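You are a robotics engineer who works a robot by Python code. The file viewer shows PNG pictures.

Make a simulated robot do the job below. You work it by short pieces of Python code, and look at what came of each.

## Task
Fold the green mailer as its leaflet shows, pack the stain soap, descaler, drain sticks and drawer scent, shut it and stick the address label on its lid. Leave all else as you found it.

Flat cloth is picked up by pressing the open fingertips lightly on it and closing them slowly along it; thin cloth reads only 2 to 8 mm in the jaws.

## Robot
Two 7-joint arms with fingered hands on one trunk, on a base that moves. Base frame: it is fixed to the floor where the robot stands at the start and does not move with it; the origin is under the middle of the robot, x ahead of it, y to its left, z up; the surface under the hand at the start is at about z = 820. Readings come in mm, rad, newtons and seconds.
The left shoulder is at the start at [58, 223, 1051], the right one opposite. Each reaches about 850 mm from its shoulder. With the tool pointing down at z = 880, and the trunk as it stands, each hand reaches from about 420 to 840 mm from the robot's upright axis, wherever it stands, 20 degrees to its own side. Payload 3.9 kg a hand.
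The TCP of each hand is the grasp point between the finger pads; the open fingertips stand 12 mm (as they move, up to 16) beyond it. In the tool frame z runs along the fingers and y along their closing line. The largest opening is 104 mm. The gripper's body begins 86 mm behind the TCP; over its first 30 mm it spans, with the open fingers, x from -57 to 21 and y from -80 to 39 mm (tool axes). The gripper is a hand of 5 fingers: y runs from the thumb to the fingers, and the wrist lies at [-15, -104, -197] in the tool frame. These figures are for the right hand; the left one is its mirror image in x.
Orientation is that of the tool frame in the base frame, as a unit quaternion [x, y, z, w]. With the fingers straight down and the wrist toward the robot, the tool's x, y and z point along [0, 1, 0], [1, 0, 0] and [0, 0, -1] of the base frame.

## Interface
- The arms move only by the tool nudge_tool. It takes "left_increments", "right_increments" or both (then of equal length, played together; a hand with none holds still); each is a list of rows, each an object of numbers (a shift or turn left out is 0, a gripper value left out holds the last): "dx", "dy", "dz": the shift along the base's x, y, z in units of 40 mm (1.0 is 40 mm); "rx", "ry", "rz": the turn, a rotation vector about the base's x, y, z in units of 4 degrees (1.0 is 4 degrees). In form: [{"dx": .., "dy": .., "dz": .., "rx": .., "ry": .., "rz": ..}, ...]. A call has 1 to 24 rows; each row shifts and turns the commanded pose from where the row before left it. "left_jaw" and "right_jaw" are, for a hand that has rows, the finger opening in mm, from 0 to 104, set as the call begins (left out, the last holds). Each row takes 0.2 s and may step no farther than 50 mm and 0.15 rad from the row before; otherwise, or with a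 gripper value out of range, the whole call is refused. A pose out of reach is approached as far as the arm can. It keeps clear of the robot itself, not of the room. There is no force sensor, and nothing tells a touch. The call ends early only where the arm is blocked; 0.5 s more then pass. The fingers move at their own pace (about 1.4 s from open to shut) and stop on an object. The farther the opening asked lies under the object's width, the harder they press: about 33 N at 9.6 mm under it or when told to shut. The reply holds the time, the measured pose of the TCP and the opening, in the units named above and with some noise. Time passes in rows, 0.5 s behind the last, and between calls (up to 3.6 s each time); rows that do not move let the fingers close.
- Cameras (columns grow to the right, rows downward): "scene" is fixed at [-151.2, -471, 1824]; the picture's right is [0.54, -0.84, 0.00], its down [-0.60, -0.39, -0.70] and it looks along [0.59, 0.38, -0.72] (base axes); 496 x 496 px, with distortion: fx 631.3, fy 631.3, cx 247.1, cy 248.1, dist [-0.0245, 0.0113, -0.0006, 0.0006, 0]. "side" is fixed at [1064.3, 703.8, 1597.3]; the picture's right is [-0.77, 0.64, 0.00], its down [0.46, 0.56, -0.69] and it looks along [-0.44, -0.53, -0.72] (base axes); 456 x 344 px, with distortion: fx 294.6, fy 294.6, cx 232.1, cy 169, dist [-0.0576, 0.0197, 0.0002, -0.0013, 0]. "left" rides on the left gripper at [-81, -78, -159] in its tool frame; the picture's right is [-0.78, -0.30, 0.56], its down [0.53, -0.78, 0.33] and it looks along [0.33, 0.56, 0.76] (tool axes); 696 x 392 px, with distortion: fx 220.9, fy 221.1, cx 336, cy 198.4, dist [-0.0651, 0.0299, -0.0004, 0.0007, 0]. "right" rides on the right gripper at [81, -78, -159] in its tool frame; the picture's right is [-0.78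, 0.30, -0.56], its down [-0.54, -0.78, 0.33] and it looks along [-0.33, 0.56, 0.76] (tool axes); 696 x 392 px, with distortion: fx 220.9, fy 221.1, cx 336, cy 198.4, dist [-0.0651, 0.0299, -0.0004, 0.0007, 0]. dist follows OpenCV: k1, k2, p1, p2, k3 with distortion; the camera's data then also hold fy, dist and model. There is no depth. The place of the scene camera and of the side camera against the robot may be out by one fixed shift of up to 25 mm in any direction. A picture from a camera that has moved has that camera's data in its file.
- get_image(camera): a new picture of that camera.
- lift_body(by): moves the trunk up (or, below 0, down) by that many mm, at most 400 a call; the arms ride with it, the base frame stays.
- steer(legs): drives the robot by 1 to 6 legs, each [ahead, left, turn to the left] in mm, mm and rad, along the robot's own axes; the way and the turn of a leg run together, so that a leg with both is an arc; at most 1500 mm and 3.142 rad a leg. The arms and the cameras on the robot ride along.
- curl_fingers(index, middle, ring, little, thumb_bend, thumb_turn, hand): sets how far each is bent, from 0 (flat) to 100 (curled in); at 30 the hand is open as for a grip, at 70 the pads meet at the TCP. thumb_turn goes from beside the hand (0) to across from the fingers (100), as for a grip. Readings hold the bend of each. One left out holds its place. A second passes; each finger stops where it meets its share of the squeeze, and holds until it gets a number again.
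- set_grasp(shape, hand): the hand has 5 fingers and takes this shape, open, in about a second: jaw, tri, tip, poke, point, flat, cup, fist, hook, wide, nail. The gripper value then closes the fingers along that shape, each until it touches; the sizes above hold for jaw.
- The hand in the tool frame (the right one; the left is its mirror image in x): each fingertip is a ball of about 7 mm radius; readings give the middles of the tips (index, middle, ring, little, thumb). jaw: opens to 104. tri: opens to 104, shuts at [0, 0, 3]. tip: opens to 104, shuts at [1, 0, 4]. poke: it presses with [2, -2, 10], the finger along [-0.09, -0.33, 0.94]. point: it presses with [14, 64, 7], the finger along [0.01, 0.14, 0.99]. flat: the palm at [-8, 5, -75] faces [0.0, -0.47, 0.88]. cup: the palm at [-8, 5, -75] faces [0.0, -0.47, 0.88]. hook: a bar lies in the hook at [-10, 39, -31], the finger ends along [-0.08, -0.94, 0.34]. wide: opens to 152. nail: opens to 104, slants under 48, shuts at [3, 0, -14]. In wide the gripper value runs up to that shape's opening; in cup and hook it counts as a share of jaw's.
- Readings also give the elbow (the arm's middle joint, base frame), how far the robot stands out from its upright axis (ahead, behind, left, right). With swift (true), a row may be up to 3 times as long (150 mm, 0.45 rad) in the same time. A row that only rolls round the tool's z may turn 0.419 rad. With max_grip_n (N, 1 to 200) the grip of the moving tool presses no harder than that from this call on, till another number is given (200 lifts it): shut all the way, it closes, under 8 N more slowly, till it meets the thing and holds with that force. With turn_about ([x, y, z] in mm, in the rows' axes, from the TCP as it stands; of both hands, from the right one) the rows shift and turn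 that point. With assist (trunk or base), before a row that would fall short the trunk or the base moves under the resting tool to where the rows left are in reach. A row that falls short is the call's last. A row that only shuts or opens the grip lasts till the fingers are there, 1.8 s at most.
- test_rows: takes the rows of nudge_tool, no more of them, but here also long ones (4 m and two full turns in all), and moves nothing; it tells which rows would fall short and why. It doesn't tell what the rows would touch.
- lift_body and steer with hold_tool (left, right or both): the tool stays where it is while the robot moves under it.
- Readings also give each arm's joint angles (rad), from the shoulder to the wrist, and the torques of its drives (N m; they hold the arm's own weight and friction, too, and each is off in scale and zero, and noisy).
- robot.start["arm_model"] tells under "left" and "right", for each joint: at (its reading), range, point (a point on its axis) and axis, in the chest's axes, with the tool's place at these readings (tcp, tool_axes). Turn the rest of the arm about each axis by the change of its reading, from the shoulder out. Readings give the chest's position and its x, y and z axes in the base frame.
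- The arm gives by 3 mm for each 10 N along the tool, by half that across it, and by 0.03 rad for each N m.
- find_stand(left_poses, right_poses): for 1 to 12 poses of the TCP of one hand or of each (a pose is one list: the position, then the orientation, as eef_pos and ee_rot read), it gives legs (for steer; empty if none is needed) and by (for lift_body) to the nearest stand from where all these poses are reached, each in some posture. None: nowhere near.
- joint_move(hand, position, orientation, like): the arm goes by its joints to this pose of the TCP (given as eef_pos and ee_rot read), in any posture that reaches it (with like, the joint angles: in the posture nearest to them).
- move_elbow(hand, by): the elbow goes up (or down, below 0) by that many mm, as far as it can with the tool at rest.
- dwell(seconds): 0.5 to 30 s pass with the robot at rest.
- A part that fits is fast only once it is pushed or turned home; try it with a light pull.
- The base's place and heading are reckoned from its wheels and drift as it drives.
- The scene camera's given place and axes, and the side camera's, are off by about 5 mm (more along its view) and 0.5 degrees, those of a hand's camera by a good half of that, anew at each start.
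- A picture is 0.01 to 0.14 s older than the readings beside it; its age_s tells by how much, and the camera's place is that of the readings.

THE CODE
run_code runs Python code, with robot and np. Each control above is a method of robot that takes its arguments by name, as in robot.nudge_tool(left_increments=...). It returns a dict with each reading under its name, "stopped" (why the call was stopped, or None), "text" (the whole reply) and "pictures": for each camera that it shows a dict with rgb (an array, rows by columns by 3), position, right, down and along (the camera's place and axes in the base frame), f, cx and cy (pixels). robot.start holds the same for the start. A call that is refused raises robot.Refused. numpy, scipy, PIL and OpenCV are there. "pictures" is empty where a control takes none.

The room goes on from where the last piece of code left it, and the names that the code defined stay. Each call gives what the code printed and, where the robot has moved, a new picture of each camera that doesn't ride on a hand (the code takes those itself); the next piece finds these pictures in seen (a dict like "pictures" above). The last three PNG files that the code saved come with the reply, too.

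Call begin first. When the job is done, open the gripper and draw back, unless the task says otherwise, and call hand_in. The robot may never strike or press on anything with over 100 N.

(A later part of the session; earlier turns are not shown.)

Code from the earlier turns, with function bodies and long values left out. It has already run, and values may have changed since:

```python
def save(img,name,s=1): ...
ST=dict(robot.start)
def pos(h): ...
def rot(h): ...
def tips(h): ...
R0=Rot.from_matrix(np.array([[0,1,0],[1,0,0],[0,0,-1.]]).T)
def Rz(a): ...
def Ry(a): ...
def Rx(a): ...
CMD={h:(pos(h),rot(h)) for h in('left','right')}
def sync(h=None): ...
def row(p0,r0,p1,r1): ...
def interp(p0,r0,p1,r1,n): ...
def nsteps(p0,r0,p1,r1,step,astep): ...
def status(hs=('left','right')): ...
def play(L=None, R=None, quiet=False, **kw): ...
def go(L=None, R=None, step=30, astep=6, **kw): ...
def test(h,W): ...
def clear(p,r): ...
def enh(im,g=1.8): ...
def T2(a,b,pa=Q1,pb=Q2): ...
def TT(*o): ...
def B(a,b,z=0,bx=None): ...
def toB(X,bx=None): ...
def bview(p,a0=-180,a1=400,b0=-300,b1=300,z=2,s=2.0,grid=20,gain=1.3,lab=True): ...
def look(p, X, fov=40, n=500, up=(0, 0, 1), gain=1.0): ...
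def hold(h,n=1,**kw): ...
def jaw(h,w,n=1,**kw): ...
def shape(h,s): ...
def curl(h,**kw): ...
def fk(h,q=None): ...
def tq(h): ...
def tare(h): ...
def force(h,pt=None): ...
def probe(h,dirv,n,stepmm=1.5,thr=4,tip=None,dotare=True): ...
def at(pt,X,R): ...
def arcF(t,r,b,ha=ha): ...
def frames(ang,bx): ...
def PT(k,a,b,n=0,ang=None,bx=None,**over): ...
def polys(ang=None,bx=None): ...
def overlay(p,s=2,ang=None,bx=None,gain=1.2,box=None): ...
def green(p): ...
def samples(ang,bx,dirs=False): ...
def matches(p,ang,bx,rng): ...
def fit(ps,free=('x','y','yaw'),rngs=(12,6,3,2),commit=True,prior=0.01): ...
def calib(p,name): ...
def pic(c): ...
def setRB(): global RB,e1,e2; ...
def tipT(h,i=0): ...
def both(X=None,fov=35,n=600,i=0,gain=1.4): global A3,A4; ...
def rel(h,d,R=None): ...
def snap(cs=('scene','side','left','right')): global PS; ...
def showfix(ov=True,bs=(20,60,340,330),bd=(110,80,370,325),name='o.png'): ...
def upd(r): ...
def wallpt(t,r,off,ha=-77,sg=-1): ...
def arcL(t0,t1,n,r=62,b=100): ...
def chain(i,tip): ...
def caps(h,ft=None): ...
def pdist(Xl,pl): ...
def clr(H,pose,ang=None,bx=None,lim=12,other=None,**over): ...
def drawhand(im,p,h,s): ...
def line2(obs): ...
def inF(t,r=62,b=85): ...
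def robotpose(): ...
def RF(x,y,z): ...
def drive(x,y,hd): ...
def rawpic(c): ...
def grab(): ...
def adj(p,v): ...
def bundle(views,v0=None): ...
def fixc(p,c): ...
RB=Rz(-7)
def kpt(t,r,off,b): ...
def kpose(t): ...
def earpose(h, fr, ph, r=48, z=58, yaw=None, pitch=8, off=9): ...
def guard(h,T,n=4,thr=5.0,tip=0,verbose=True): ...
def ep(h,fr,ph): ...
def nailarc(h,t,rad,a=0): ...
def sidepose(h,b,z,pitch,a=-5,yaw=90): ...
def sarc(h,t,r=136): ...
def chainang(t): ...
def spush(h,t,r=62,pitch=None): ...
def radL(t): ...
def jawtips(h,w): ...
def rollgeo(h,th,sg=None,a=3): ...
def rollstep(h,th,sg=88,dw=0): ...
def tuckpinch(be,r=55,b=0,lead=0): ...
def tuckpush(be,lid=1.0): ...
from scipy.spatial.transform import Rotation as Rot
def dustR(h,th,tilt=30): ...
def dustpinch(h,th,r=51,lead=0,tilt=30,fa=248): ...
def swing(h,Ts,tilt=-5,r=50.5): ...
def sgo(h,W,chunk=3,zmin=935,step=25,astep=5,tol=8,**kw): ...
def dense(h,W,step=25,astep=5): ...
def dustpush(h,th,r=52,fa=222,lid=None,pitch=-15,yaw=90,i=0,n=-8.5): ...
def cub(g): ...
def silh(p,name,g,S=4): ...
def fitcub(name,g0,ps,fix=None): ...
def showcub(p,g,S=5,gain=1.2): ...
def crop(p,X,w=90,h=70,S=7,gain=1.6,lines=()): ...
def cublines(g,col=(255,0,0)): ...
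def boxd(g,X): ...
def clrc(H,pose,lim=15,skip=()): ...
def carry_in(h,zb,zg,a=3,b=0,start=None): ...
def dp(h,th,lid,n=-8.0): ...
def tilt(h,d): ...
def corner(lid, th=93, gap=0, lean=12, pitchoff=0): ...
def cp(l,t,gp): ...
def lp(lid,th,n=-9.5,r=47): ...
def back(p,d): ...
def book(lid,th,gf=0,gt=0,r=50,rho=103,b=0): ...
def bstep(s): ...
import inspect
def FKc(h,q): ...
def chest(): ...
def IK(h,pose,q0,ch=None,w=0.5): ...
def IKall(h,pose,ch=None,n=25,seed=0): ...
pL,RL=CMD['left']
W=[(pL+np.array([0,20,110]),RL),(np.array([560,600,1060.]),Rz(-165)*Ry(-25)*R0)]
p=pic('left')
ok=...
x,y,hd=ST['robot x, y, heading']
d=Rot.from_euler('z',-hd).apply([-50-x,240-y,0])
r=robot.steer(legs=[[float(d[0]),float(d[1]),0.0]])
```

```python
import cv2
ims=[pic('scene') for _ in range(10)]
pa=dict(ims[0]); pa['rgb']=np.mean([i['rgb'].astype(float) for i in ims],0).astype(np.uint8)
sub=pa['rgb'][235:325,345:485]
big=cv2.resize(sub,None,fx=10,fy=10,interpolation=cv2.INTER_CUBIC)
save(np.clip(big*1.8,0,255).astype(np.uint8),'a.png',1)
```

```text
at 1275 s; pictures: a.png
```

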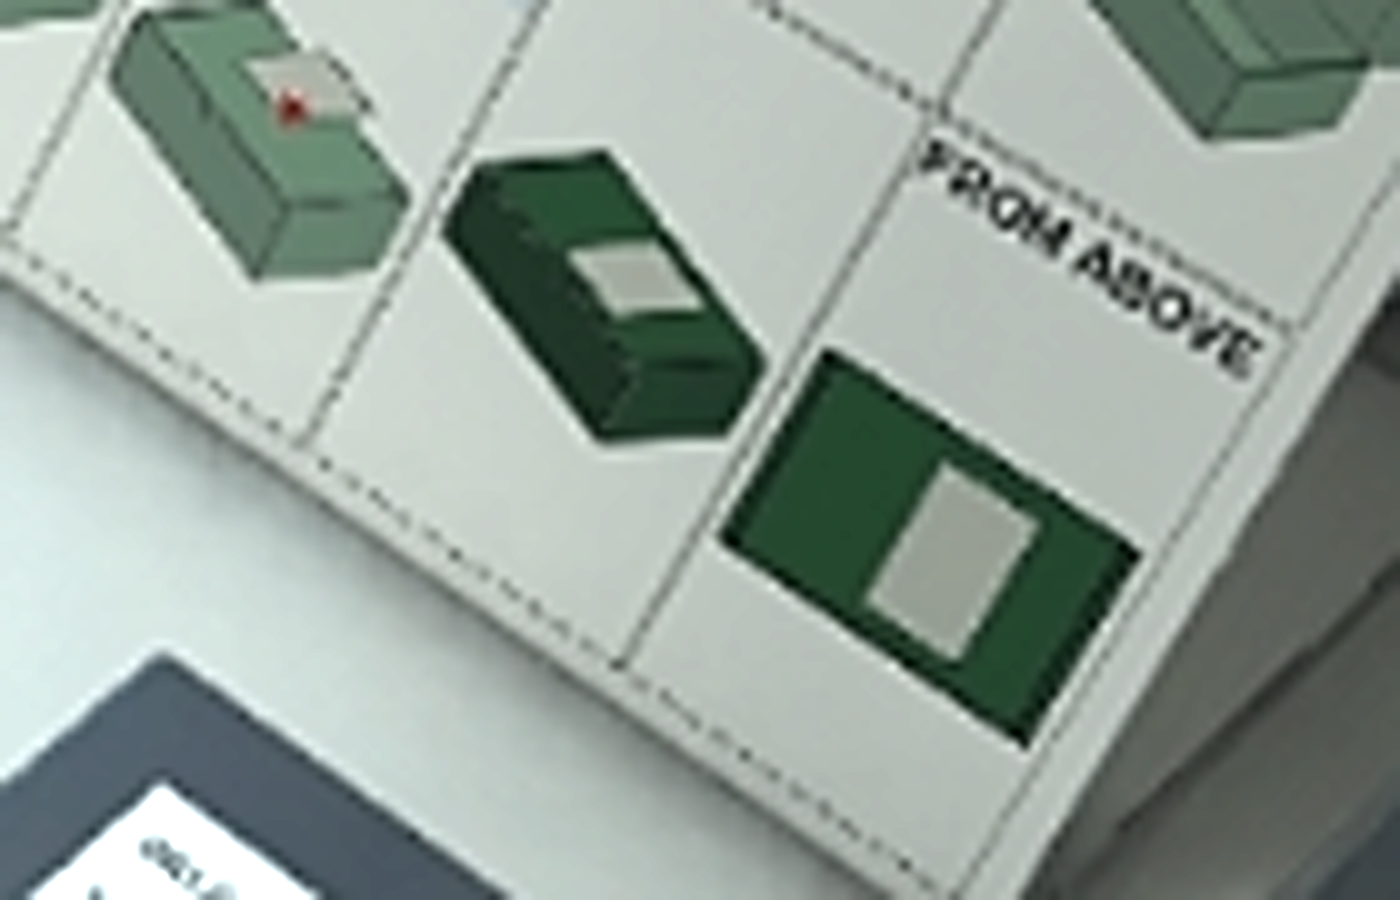

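```python
src=np.float32([[826,346],[1146,552],[1027,752],[716,541]]); dst=np.float32([[122,80],[-122,80],[-122,-78],[122,-78]])
Hm=cv2.getPerspectiveTransform(src,dst)
lab=cv2.perspectiveTransform(np.float32([[[945,458],[1042,520],[957,665],[862,602]]]),Hm)[0]
print(lab, lab.mean(0))
W=[(np.array([380,0,1020.]),Rz(-13)*Ry(-15)*R0),(np.array([440,-230,1000.]),Rz(-13)*Ry(-30)*R0)]
print(test('right',W)['text'][:500])
```

```text
[[ 17.5  59.6]
 [-56.   60.1]
 [-56.  -55.2]
 [ 17.5 -55.8]] [-19.3   2.1]
every row is in reach
right fingertips at the last pose, as now bent (base frame): [[495.0, -233.0, 1027.0], [491.0, -251.0, 1026.0], [403.0, -247.0, 1042.0], [396.0, -256.0, 1049.0], [392.0, -218.0, 968.0]]
at 1275 s; pictures: scene, side
```

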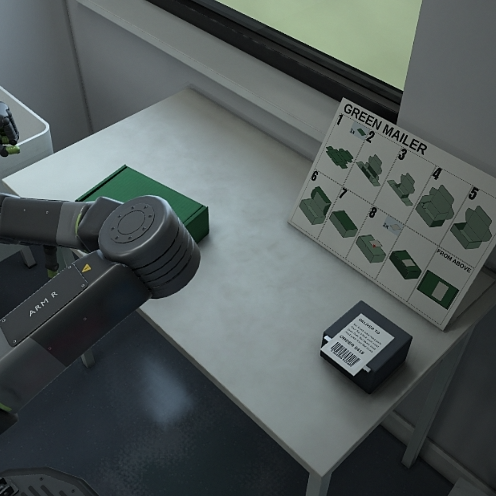

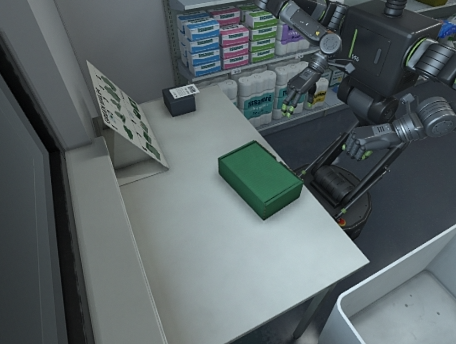

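```python
r=robot.lift_body(by=-50); upd(r)
for h in ('left','right'): CMD[h]=(pos(h),rot(h))
jaw('right',36,3)
print(ST['right_fingertips'])
W=[(np.array([380,0,1000.]),Rz(-13)*Ry(-15)*R0),(np.array([440,-250,985.]),Rz(-13)*Ry(-30)*R0)]
ok=sgo('right',W,step=35,astep=6,zmin=880); status()
v1=pic('right')
save(look(v1,np.array([500,-285,890.]),fov=60,n=800),'a.png',1)
```

```text
[[7.9, 25.9, 3.6], [-9.0, 25.4, 3.8], [-24.5, -7.0, -55.3], [-36.5, -8.0, -62.5], [-0.3, -26.2, 3.1]]
left pos [452.5 475.  980.9] err [ 0.2 -1.7  0.8] aerr [0. 0. 0.] w 0.1 elbow [ 116.5  770.9 1101.4] q [1.28, 1.48, -1.05, 2.04, 1.68, -0.79, -0.1]
right pos [ 439.8 -249.7  983.9] err [-0.2  0.3 -1.1] aerr [ 0.1 -0.3  0.3] w 34.4 elbow [ -40.2 -307.9 1100.6] q [1.45, 1.43, -1.36, 1.94, 0.64, -0.68, 1.02]
at 1284 s; pictures: scene, side, a.png
```

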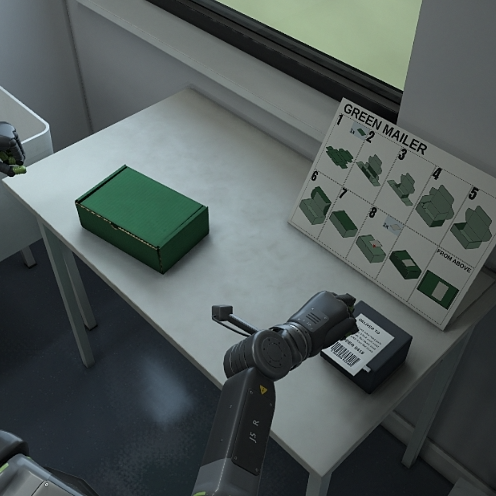

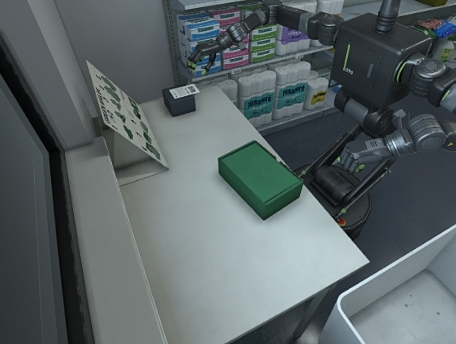

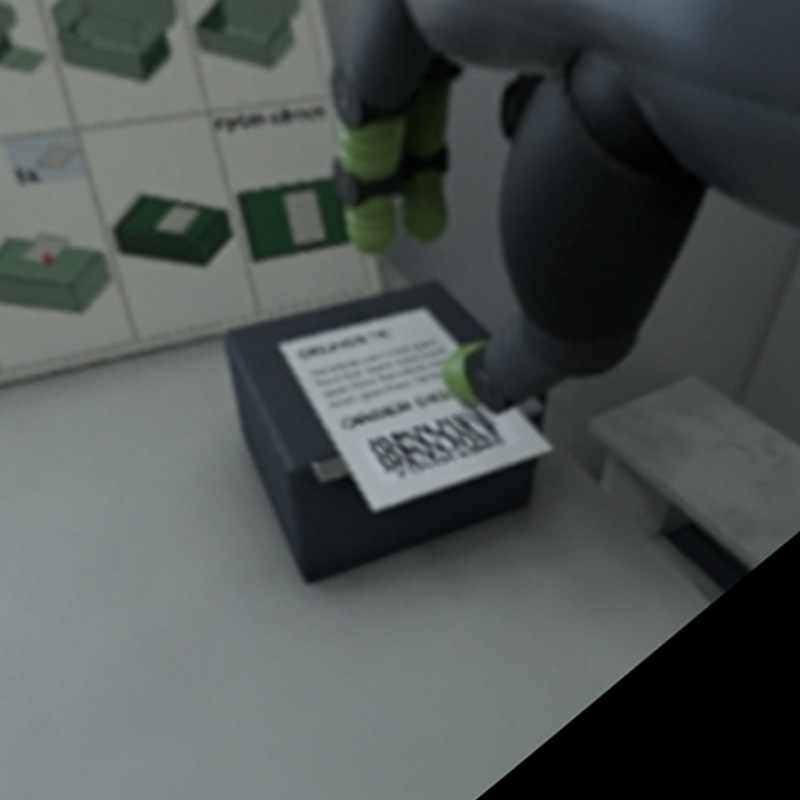

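```python
u=np.array([np.cos(np.radians(-13)),np.sin(np.radians(-13)),0]); v=np.array([-u[1],u[0],0])
NE=np.array([445.5,-272,897.])
ok=sgo('right',[(NE-20*u-50*v+[0,0,75],Rz(-13)*Ry(-45)*R0)],step=25,astep=5,zmin=780); hold('right',2); v2=pic('right')
W=[(NE-45*u+[0,0,50],Rz(-13)*Ry(-70)*R0)]
print(test('right',W)['text'][:300])
ok=sgo('right',W,step=20,astep=4,zmin=780); hold('right',2); status(); v3=pic('right')
save(look(v2,NE+40*u,fov=45,n=800),'a.png',1)
save(look(v3,NE+20*u,fov=45,n=800),'b.png',1)
```

```text
every row is in reach
right fingertips at the last pose, as now bent (base frame): [[415.0, -257.0, 968.0], [411.0, -274.0, 968.0], [343.0, -274.0, 958.0], [335.0, -285.0, 959.0], [396.0, -261.0, 920.0]]
left pos [452.3 475.1 981. ] err [ 0.  -1.6  0.9] aerr [0. 0. 0.] w 0.1 elbow [ 116.5  770.9 1101.4] q [1.28, 1.48, -1.05, 2.04, 1.68, -0.79, -0.1]
right pos [ 402.4 -261.3  944.9] err [ 0.7  0.6 -2.1] aerr [ 0.  -0.4  0.2] w 34.4 elbow [ -61.3 -303.8 1077.6] q [1.04, 1.46, -1.58, 1.92, -1.19, -1.04, 2.54]
at 1290 s; pictures: scene, side, a.png, b.png
```

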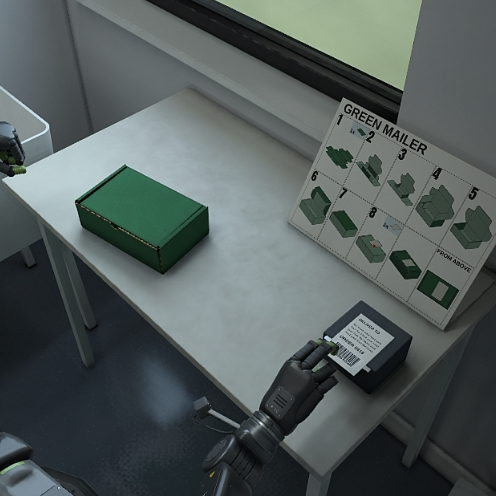

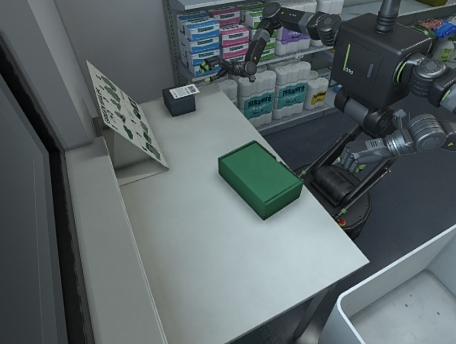

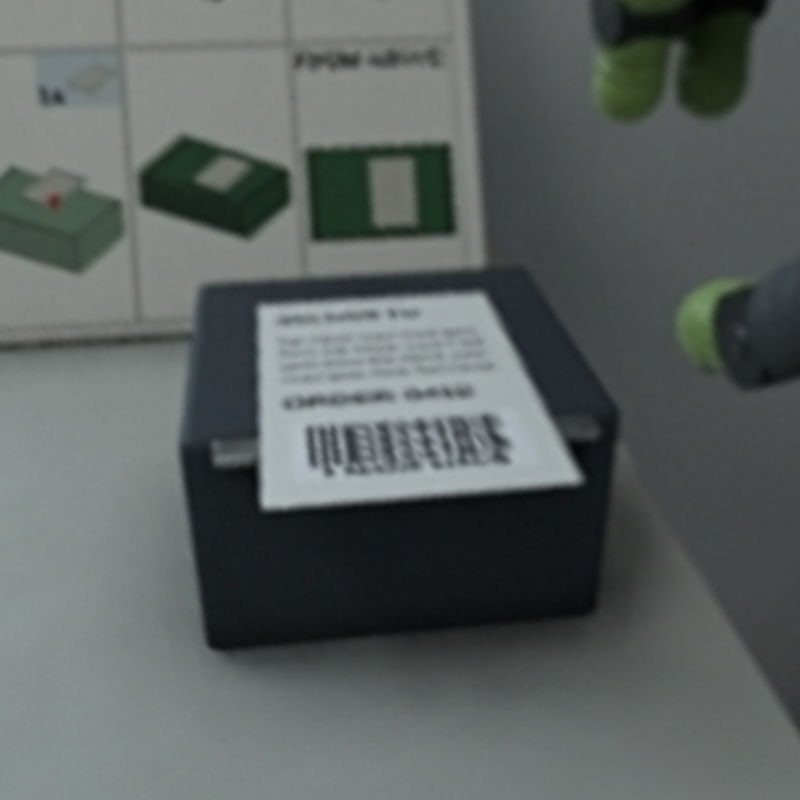

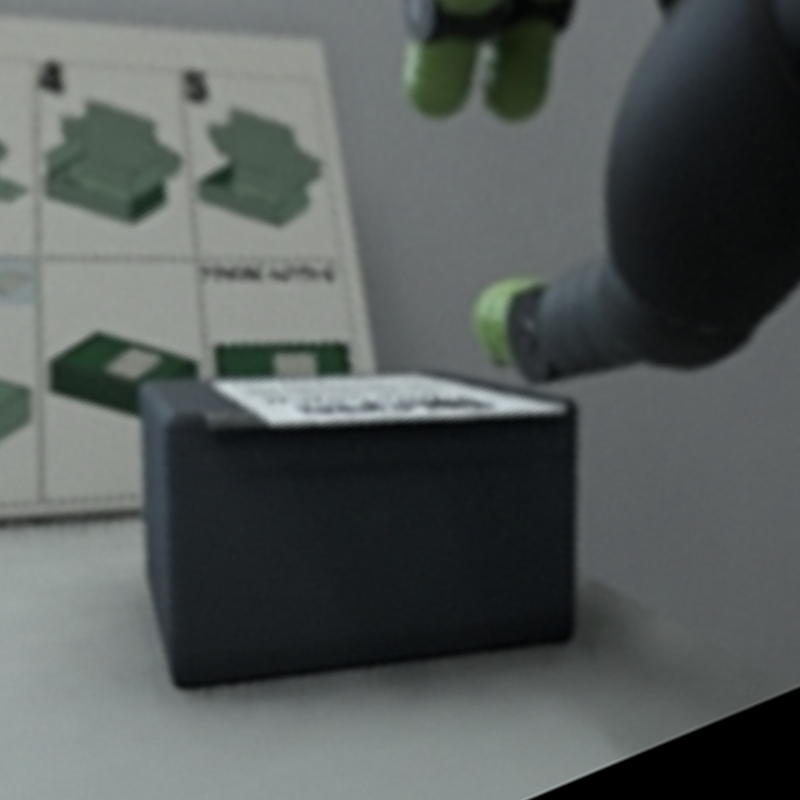

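```python
def lray(p,X,fov,n,px,up=(0,0,1)):
    C=np.array(p['position'],float); f=X-C; f/=np.linalg.norm(f); r=np.cross(f,up); r/=np.linalg.norm(r); d=np.cross(f,r)
    F=(n/2)/np.tan(np.radians(fov/2)); w=f+r*(px[0]-n/2)/F+d*(px[1]-n/2)/F
    return C,w/np.linalg.norm(w)
def meet(rs):
    A=np.zeros((3,3)); b=np.zeros(3)
    for C,w in rs: M=np.eye(3)-np.outer(w,w); A+=M; b+=M@C
    X=np.linalg.solve(A,b); return X,[round(float(np.linalg.norm(np.cross(X-C,w))),1) for C,w in rs]
L1=lambda px:lray(v1,np.array([500,-285,890.]),60,800,px); L2=lambda px:lray(v2,NE+40*u,45,800,px); L3=lambda px:lray(v3,NE+20*u,45,800,px)
cor={}
for nm,a,b,c in [('NL',(373,513),(261,510),(273,425)),('NR',(553,449),(586,484),(568,413)),('FL',(277,345),(257,303),(211,381)),('FR',(425,307),(486,291),(428,375)),('dBL',(306,585),(210,651),(175,690)),('dBR',(532,506),(597,612),(574,641))]:
    X,e=meet([L1(a),L2(b),L3(c)]); cor[nm]=X; print(nm,X,e,'uv',np.dot(X-NE,u).round(1),np.dot(X-NE,v).round(1))
```

```text
NL [ 451.3 -233.8  894.9] [0.4, 0.4, 0.3] uv -2.9 38.5
NR [ 434.2 -308.7  894.7] [0.7, 0.1, 0.8] uv -2.7 -38.3
FL [ 563.  -261.3  896. ] [0.6, 0.5, 0.6] uv 112.1 36.9
FR [ 544.9 -337.3  896.2] [0.4, 1.1, 1.4] uv 111.5 -41.2
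dBL [ 490.1 -222.8  820.8] [0.4, 0.4, 0.6] uv 32.4 58.0
dBR [ 460.5 -336.6  821.9] [1.4, 1.3, 1.1] uv 29.1 -59.6
at 1290 s; pictures: none, as the robot has not moved
```

```python
Rp=Rz(-13)*Ry(-76)*R0
def pk(uu,dz=0,vv=0,R=None): return at([0,0,3.5],np.array([NE[0],NE[1],895.])+uu*u+vv*v+[0,0,dz],R or Rp)
W=[pk(-35,20),pk(-30,0),pk(10,0)]
print(test('right',W)['text'][:400])
ok=sgo('right',W[:2],step=12,astep=3,zmin=780); hold('right',2); status()
v4=pic('right'); save(look(v4,NE+0*u,fov=45,n=800),'a.png',1)
save(look(pic('side'),np.array([340,-250,860.]),fov=16,n=700,gain=1.3),'b.png',1)
save(look(pic('left'),np.array([340,-250,860.]),fov=35,n=700,gain=1.3),'c.png',1)
```

```text
every row is in reach
right fingertips at the last pose, as now bent (base frame): [[463.0, -268.0, 918.0], [459.0, -284.0, 918.0], [392.0, -286.0, 901.0], [384.0, -296.0, 901.0], [448.0, -273.0, 868.0]]
left pos [452.4 475.1 980.9] err [ 0.1 -1.6  0.8] aerr [0. 0. 0.] w 0.1 elbow [ 116.5  770.9 1101.4] q [1.28, 1.48, -1.05, 2.04, 1.68, -0.79, -0.1]
right pos [ 413.7 -263.6  894.5] err [ 0.7  0.9 -1.3] aerr [ 0.  -0.2  0.1] w 34.4 elbow [ -19.3 -296.5 1040.2] q [0.94, 1.29, -1.61, 1.7, -1.34, -1.23, 2.66]
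at 1293 s; pictures: scene, side, a.png, b.png, c.png
```

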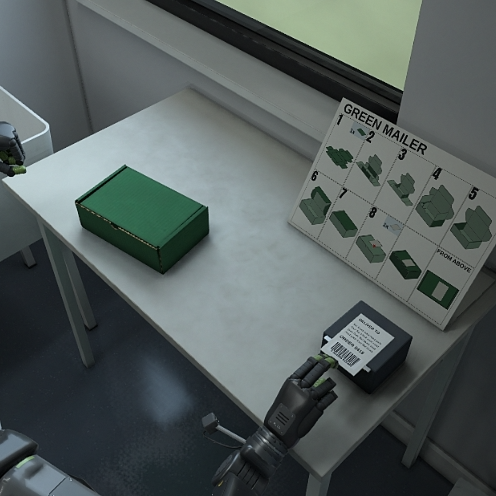

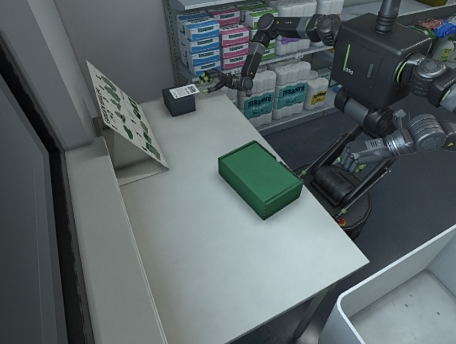

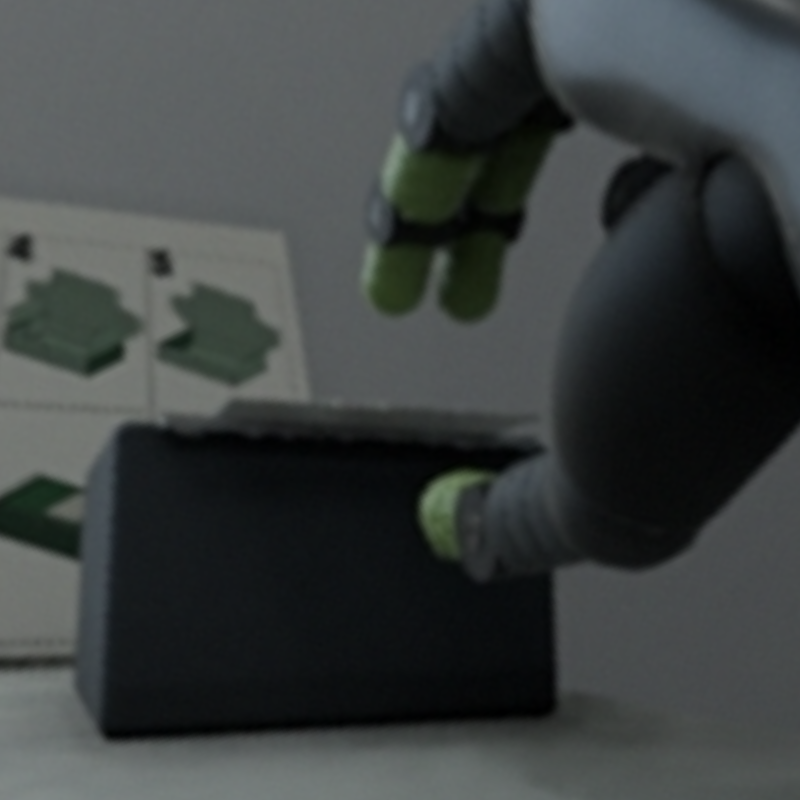

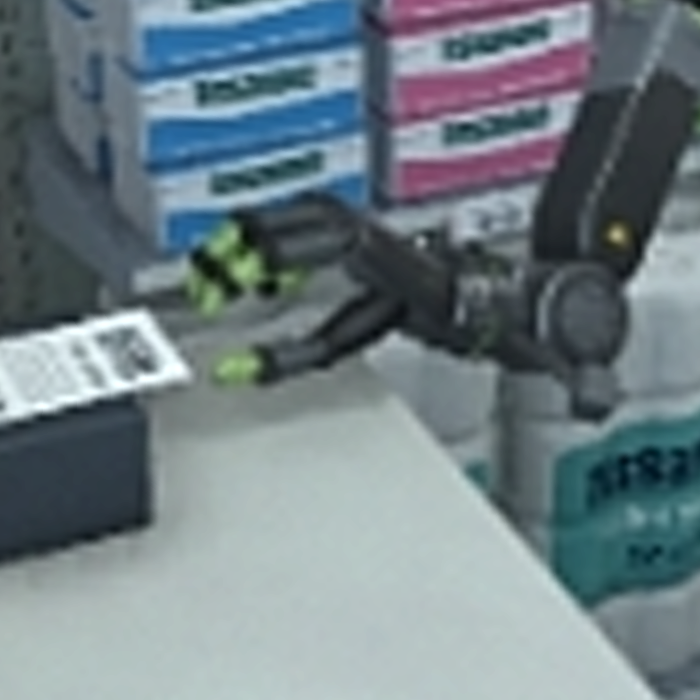

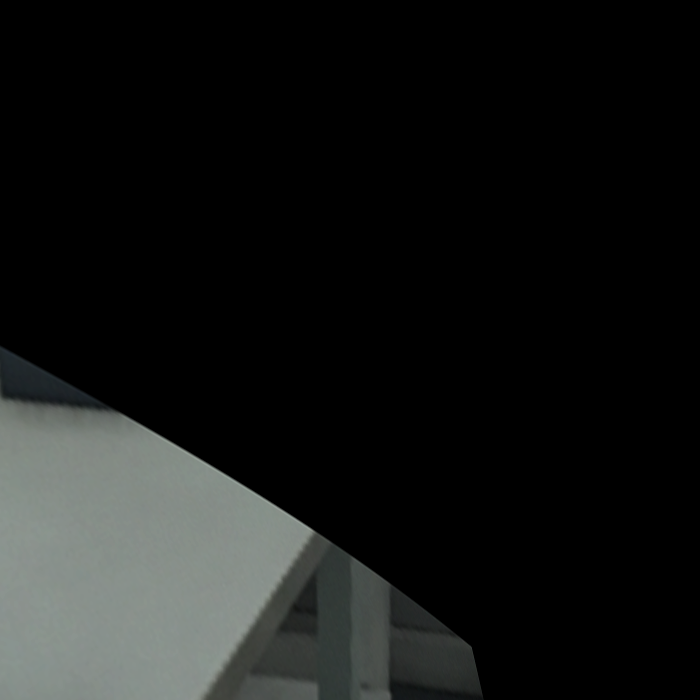

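```python
tare('right')
for uu in (-20,-10,-2,5,10):
    go(R=[pk(uu,1)],step=5,quiet=True)
    print(uu,pos('right'),force('right'),ST['stopped'])
jaw('right',14,3); hold('right',2)
print(ST['right_fingertips'], tips('right'))
v5=pic('right'); save(look(v5,NE+10*u,fov=30,n=800,gain=1.5),'a.png',1)
```

```text
-20 [ 422.1 -266.9  895.8] [-1.  -0.1 -0.5] None
-10 [ 432.1 -267.4  896.3] [-2.6  0.8 -0.4] None
-2 [ 440.7 -270.1  894.9] [-2.4  0.4 -0.4] None
5 [ 446.5 -270.7  894.4] [-0.5  0.4 -0.7] None
10 [ 451.6 -273.6  895.6] [-1.5  0.1 -0.7] None
[[9.5, 13.9, 4.4], [-8.3, 14.4, 3.6], [-24.5, -7.0, -55.3], [-35.4, -8.3, -61.6], [0.1, -15.7, 3.6]] [[ 461.1 -265.9  908. ]
 [ 456.5 -283.1  908.6]
 [ 392.1 -285.   901.8]
 [ 383.4 -294.2  902. ]
 [ 451.4 -273.3  879.4]]
at 1300 s; pictures: scene, side, a.png
```

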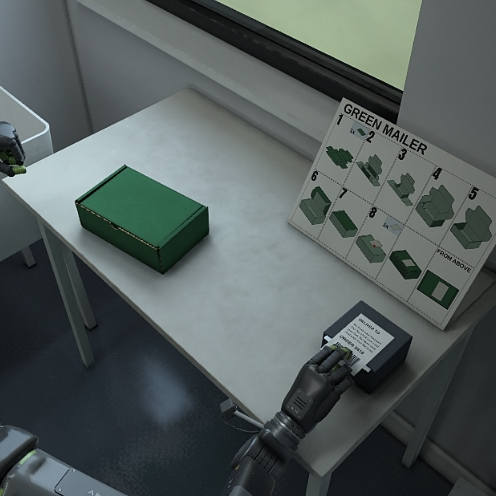

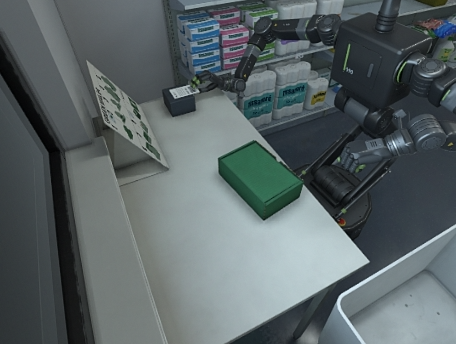

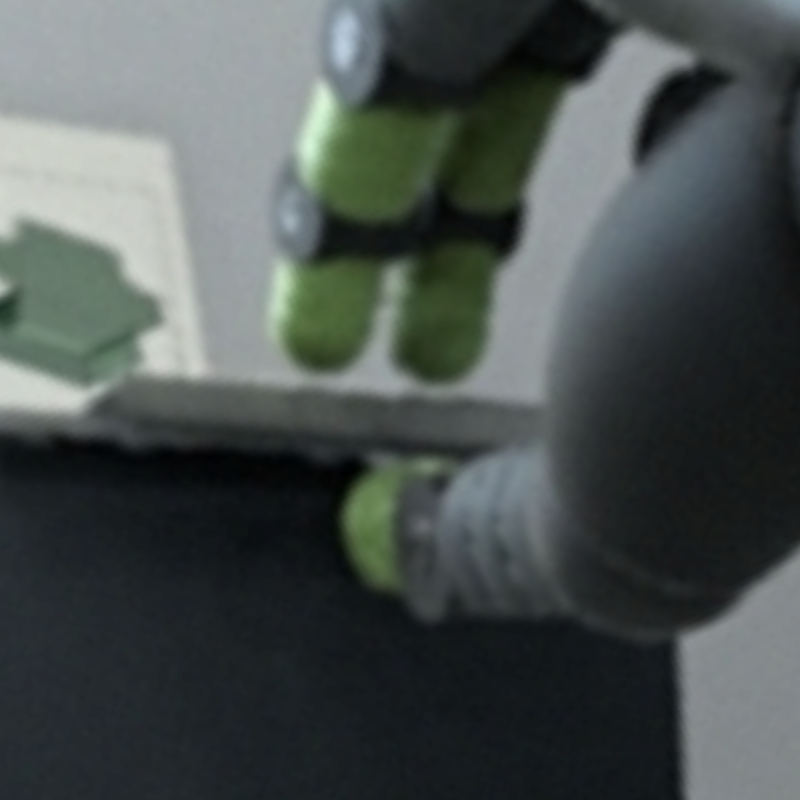

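```python
go(R=[pk(10,2)],step=2,quiet=True)
jaw('right',0,6,max_grip_n=6); hold('right',4)
status(); print(ST['right_fingertips'], tips('right'), force('right'))
v6=pic('right'); save(look(v6,NE+10*u,fov=35,n=800,gain=1.5),'a.png',1)
save(look(pic('scene'),np.array([490,-285,890.]),fov=10,n=600,gain=1.3),'b.png',1)
save(look(pic('side'),np.array([470,-280,890.]),fov=10,n=600,gain=1.1),'c.png',1)
```

```text
left pos [452.7 475.  980.7] err [ 0.4 -1.7  0.6] aerr [-0.   0.1 -0. ] w 0.1 elbow [ 115.6  776.5 1105.9] q [1.27, 1.48, -1.06, 2.04, 1.68, -0.79, -0.1]
right pos [ 451.2 -274.8  895.7] err [-0.7 -1.3 -2.1] aerr [-0.1 -0.3  0.1] w 0.6 elbow [   5.5 -290.3 1031.1] q [1.01, 1.21, -1.62, 1.57, -1.32, -1.17, 2.7]
[[7.6, 6.0, 3.6], [-8.5, 6.6, 3.6], [-25.0, -4.2, -66.2], [-37.0, -5.0, -69.6], [0.4, -7.9, 1.8]] [[ 457.7 -268.5  900.7]
 [ 454.2 -284.2  901.3]
 [ 382.  -284.6  907.3]
 [ 375.9 -295.5  907.3]
 [ 451.2 -274.4  887.6]] [-1.2  0.2 -0.5]
at 1303 s; pictures: scene, side, a.png, b.png, c.png
```

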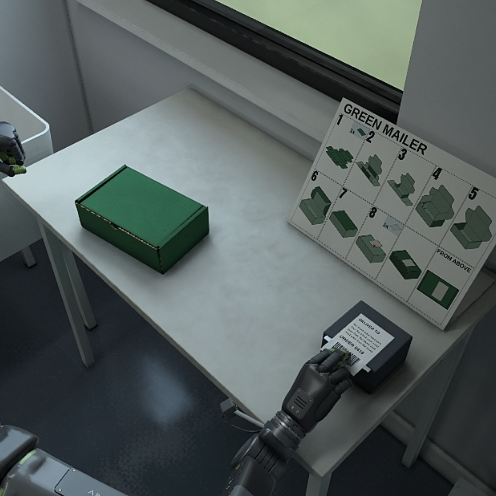

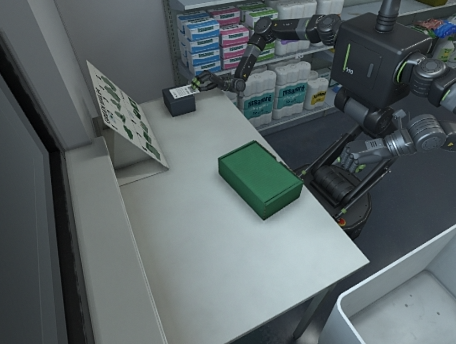

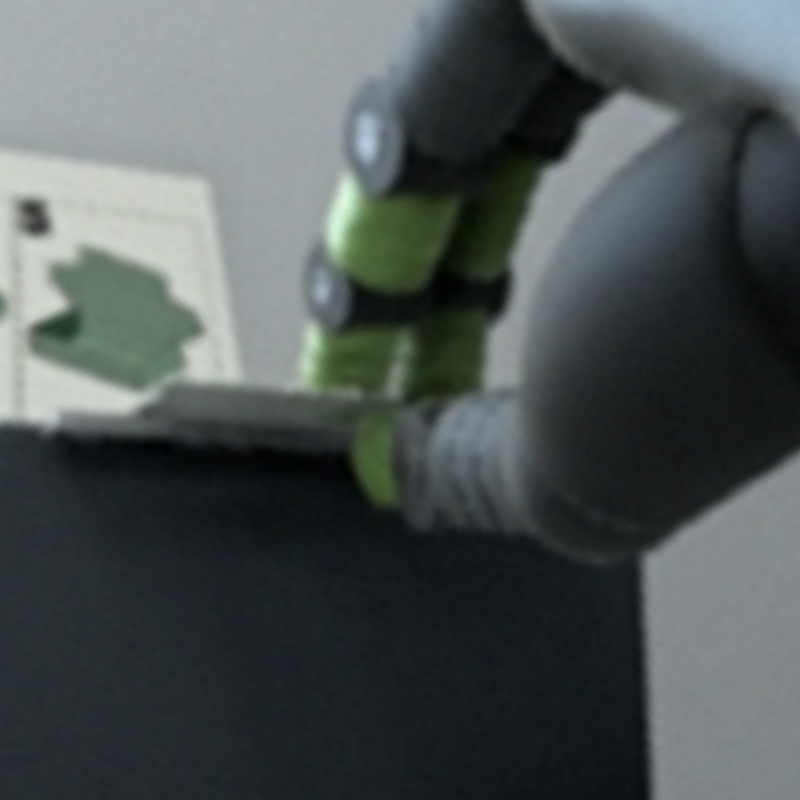

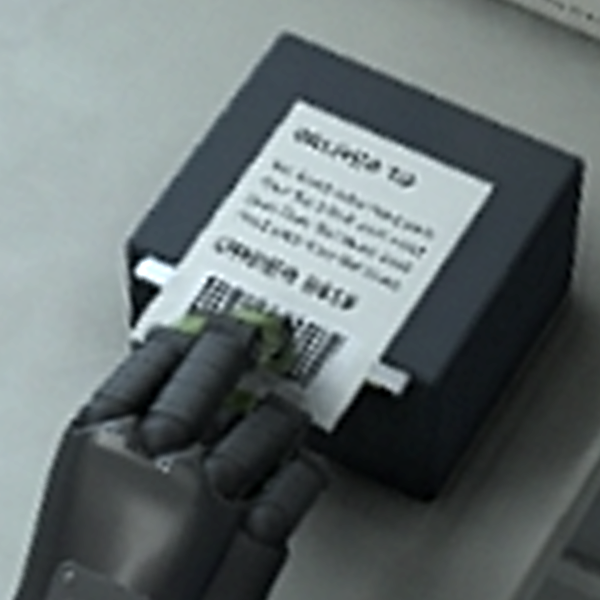

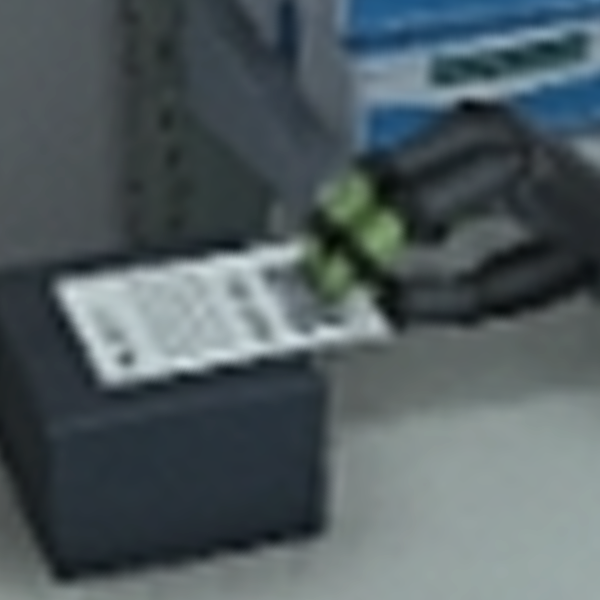

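```python
tare('right')
for dz in (4,7,10,14):
    go(R=[pk(10,dz)],step=2,quiet=True)
    print(dz,pos('right'),force('right'),ST['right_grip_width'])
def labviews(X):
    global v6
    v6=pic('right'); save(look(v6,X,fov=45,n=800,gain=1.5),'a.png',1)
    save(look(pic('scene'),X,fov=10,n=600,gain=1.3),'b.png',1)
    save(look(pic('side'),X,fov=10,n=600,gain=1.1),'c.png',1)
labviews(np.array([490,-283,900.]))
```

```text
4 [ 450.7 -274.2  898.3] [-2.   0.6  0.2] 0.7
7 [ 451.6 -272.7  901. ] [-1.5  0.4 -0.2] 0.7
10 [ 449.8 -272.8  903.4] [-3.1  0.7 -0.3] 0.7
14 [ 450.4 -273.6  909. ] [-3.1  0.6 -0.1] 0.7
at 1306 s; pictures: scene, side, a.png, b.png, c.png
```

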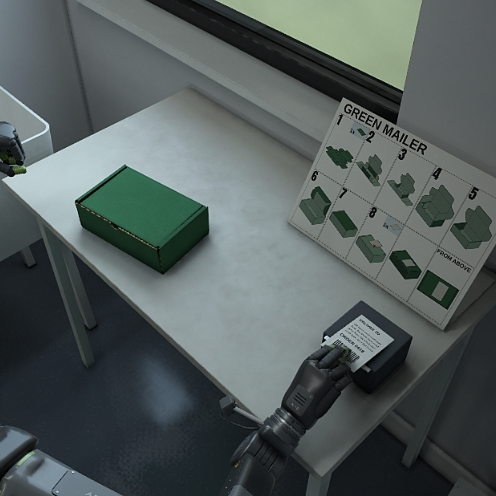

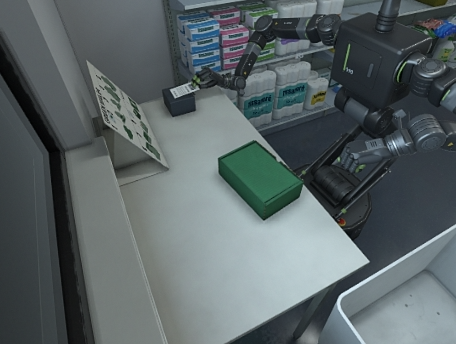

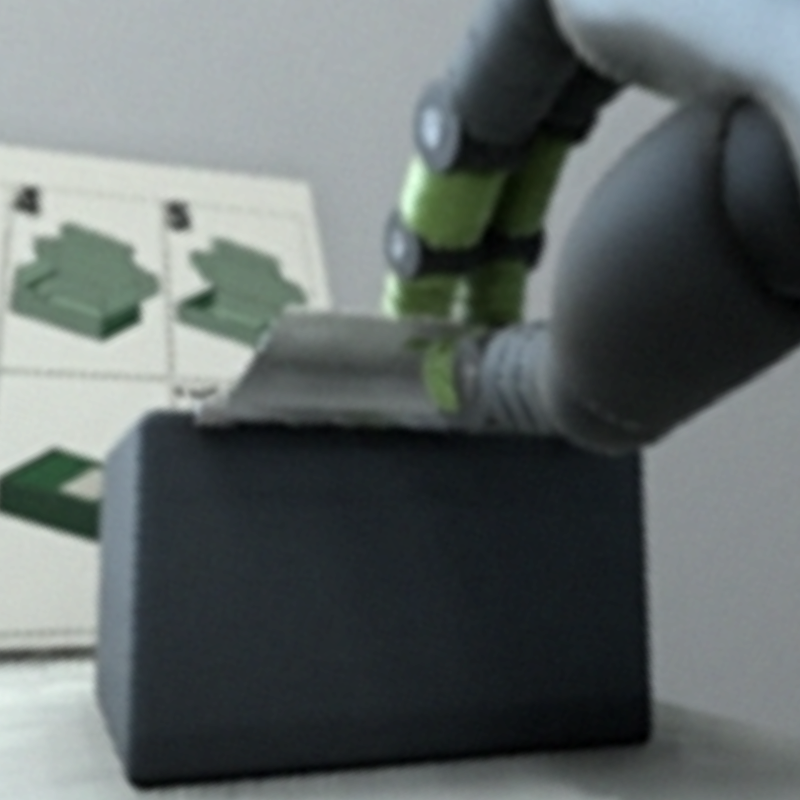

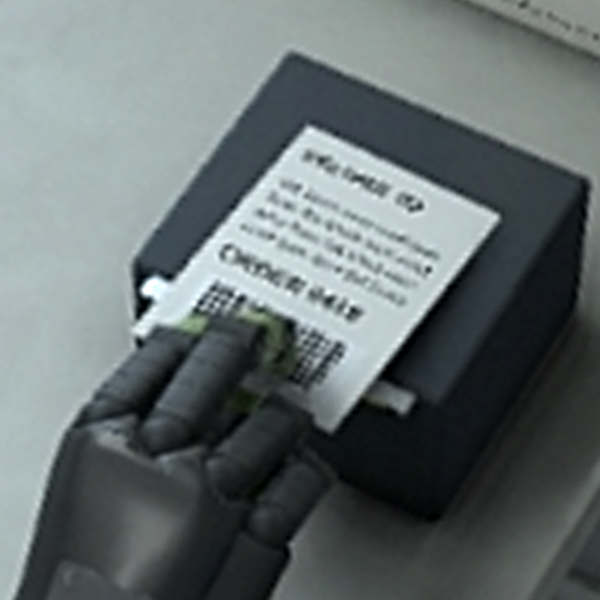

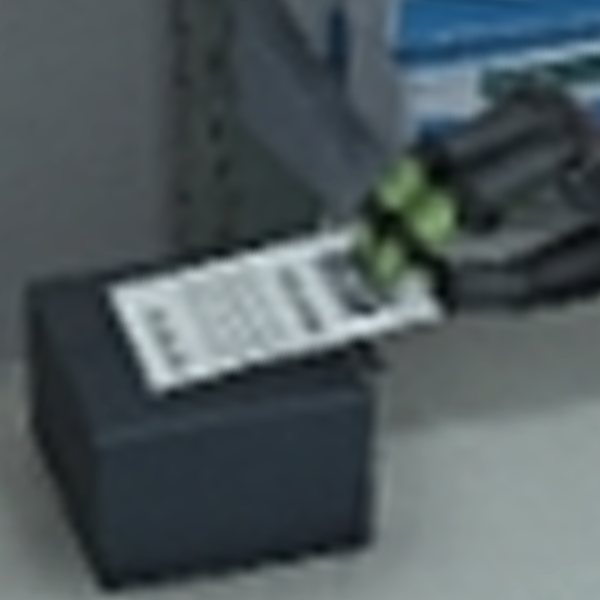

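```python
for dz,uu in ((22,10),(32,11),(44,12),(58,12),(75,12)):
    go(R=[pk(uu,dz)],step=4,quiet=True)
    print(dz,pos('right'),force('right'),ST['right_grip_width'])
hold('right',3)
print(ST['right_fingertips'])
labviews(np.array([490,-283,945.]))
```

```text
22 [ 451.5 -273.5  915.9] [-2.6  0.6 -0.2] 0.6
32 [ 452.7 -273.7  927.5] [-1.7  0.5 -0.3] 0.6
44 [ 452.4 -274.4  936.7] [ 0.6 -0.1 -0.5] 0.6
58 [ 453.1 -274.3  952.3] [-1.6 -0.4 -0.6] 0.6
75 [ 452.8 -273.3  969.1] [-3.6  0.4 -0.6] 0.6
[[7.6, 6.0, 3.6], [-8.1, 4.7, 3.2], [-25.0, -4.2, -66.2], [-37.0, -5.0, -69.6], [0.4, -7.9, 1.8]]
at 1313 s; pictures: scene, side, a.png, b.png, c.png
```

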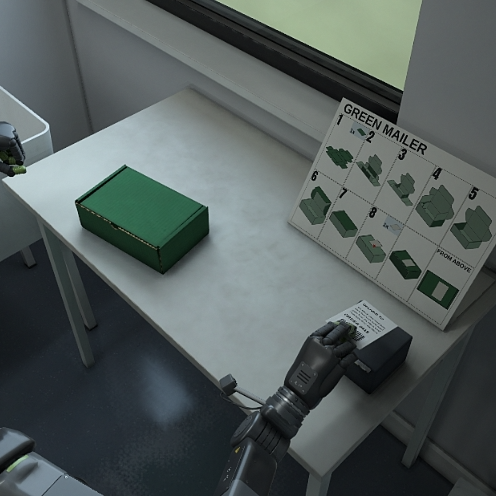

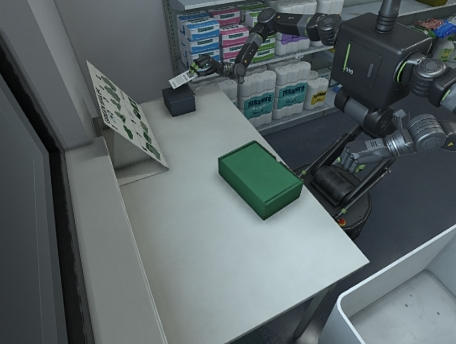

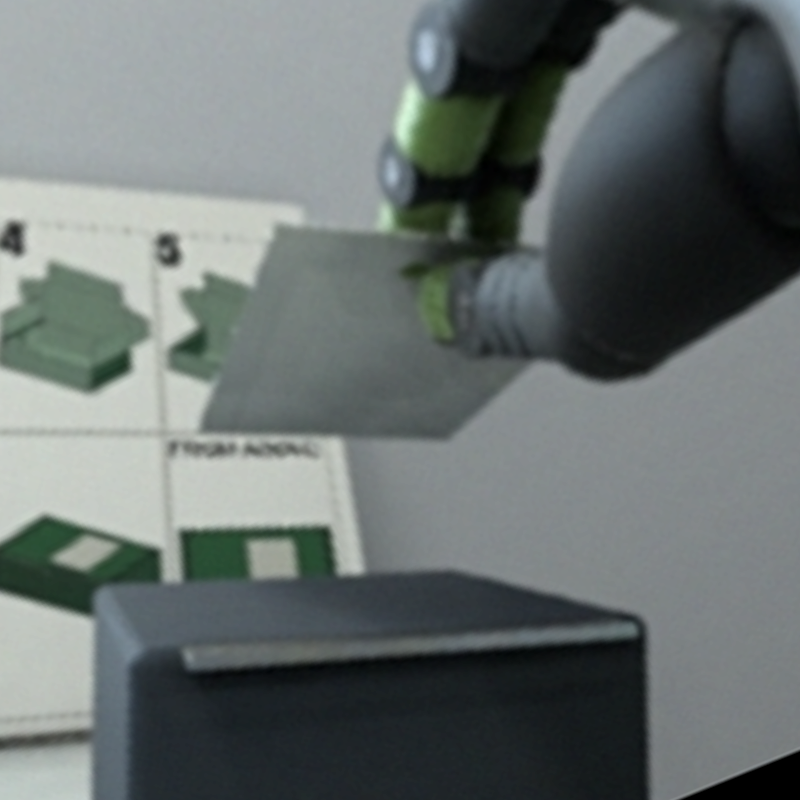

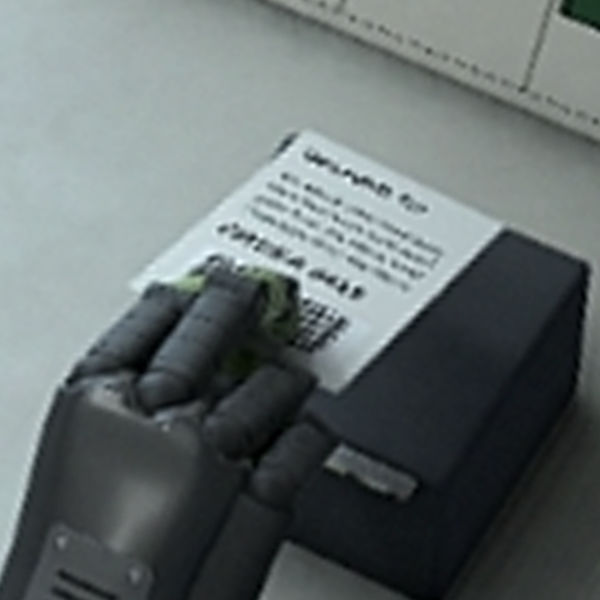

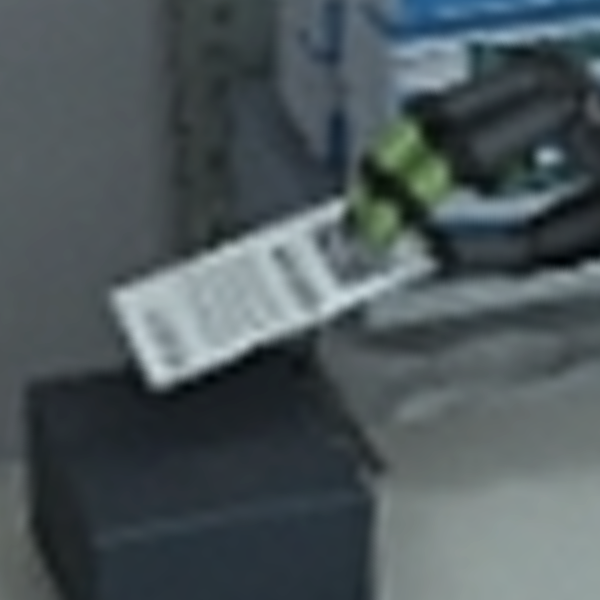

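```python
Rq=RB*Ry(-78)*R0
W=[pk(0,100),(np.array([440,-80,1000.]),Rz(-8)*Ry(-76)*R0),(np.array([450,150,1000.]),Rq)]
print(test('right',W)['text'][:400])
ok=sgo('right',W,step=22,astep=4,zmin=860); hold('right',2); status()
print(ST['right_fingertips'])
labviews(pos('right')+[45,0,-15])
```

```text
every row is in reach
right fingertips at the last pose, as now bent (base frame): [[455.0, 158.0, 1004.0], [452.0, 142.0, 1003.0], [382.0, 129.0, 1008.0], [377.0, 117.0, 1008.0], [450.0, 150.0, 991.0]]
left pos [452.6 476.3 980. ] err [ 0.3 -0.4 -0.1] aerr [-0.1 -0.  -0. ] w 0.1 elbow [ 114.1  775.6 1102.1] q [1.28, 1.48, -1.05, 2.04, 1.68, -0.79, -0.1]
right pos [450.1 150.9 998.9] err [ 0.1  0.9 -1.1] aerr [-0.1  0.   0.1] w 0.6 elbow [ 179.3 -150.1  953. ] q [1.1, 0.48, -1.59, 2.06, -1.01, -1.5, 1.61]
[[7.6, 6.0, 3.6], [-8.1, 4.7, 3.2], [-25.0, -4.2, -66.2], [-37.0, -5.0, -69.6], [0.4, -7.9, 1.8]]
at 1322 s; pictures: scene, side, a.png, b.png, c.png
```

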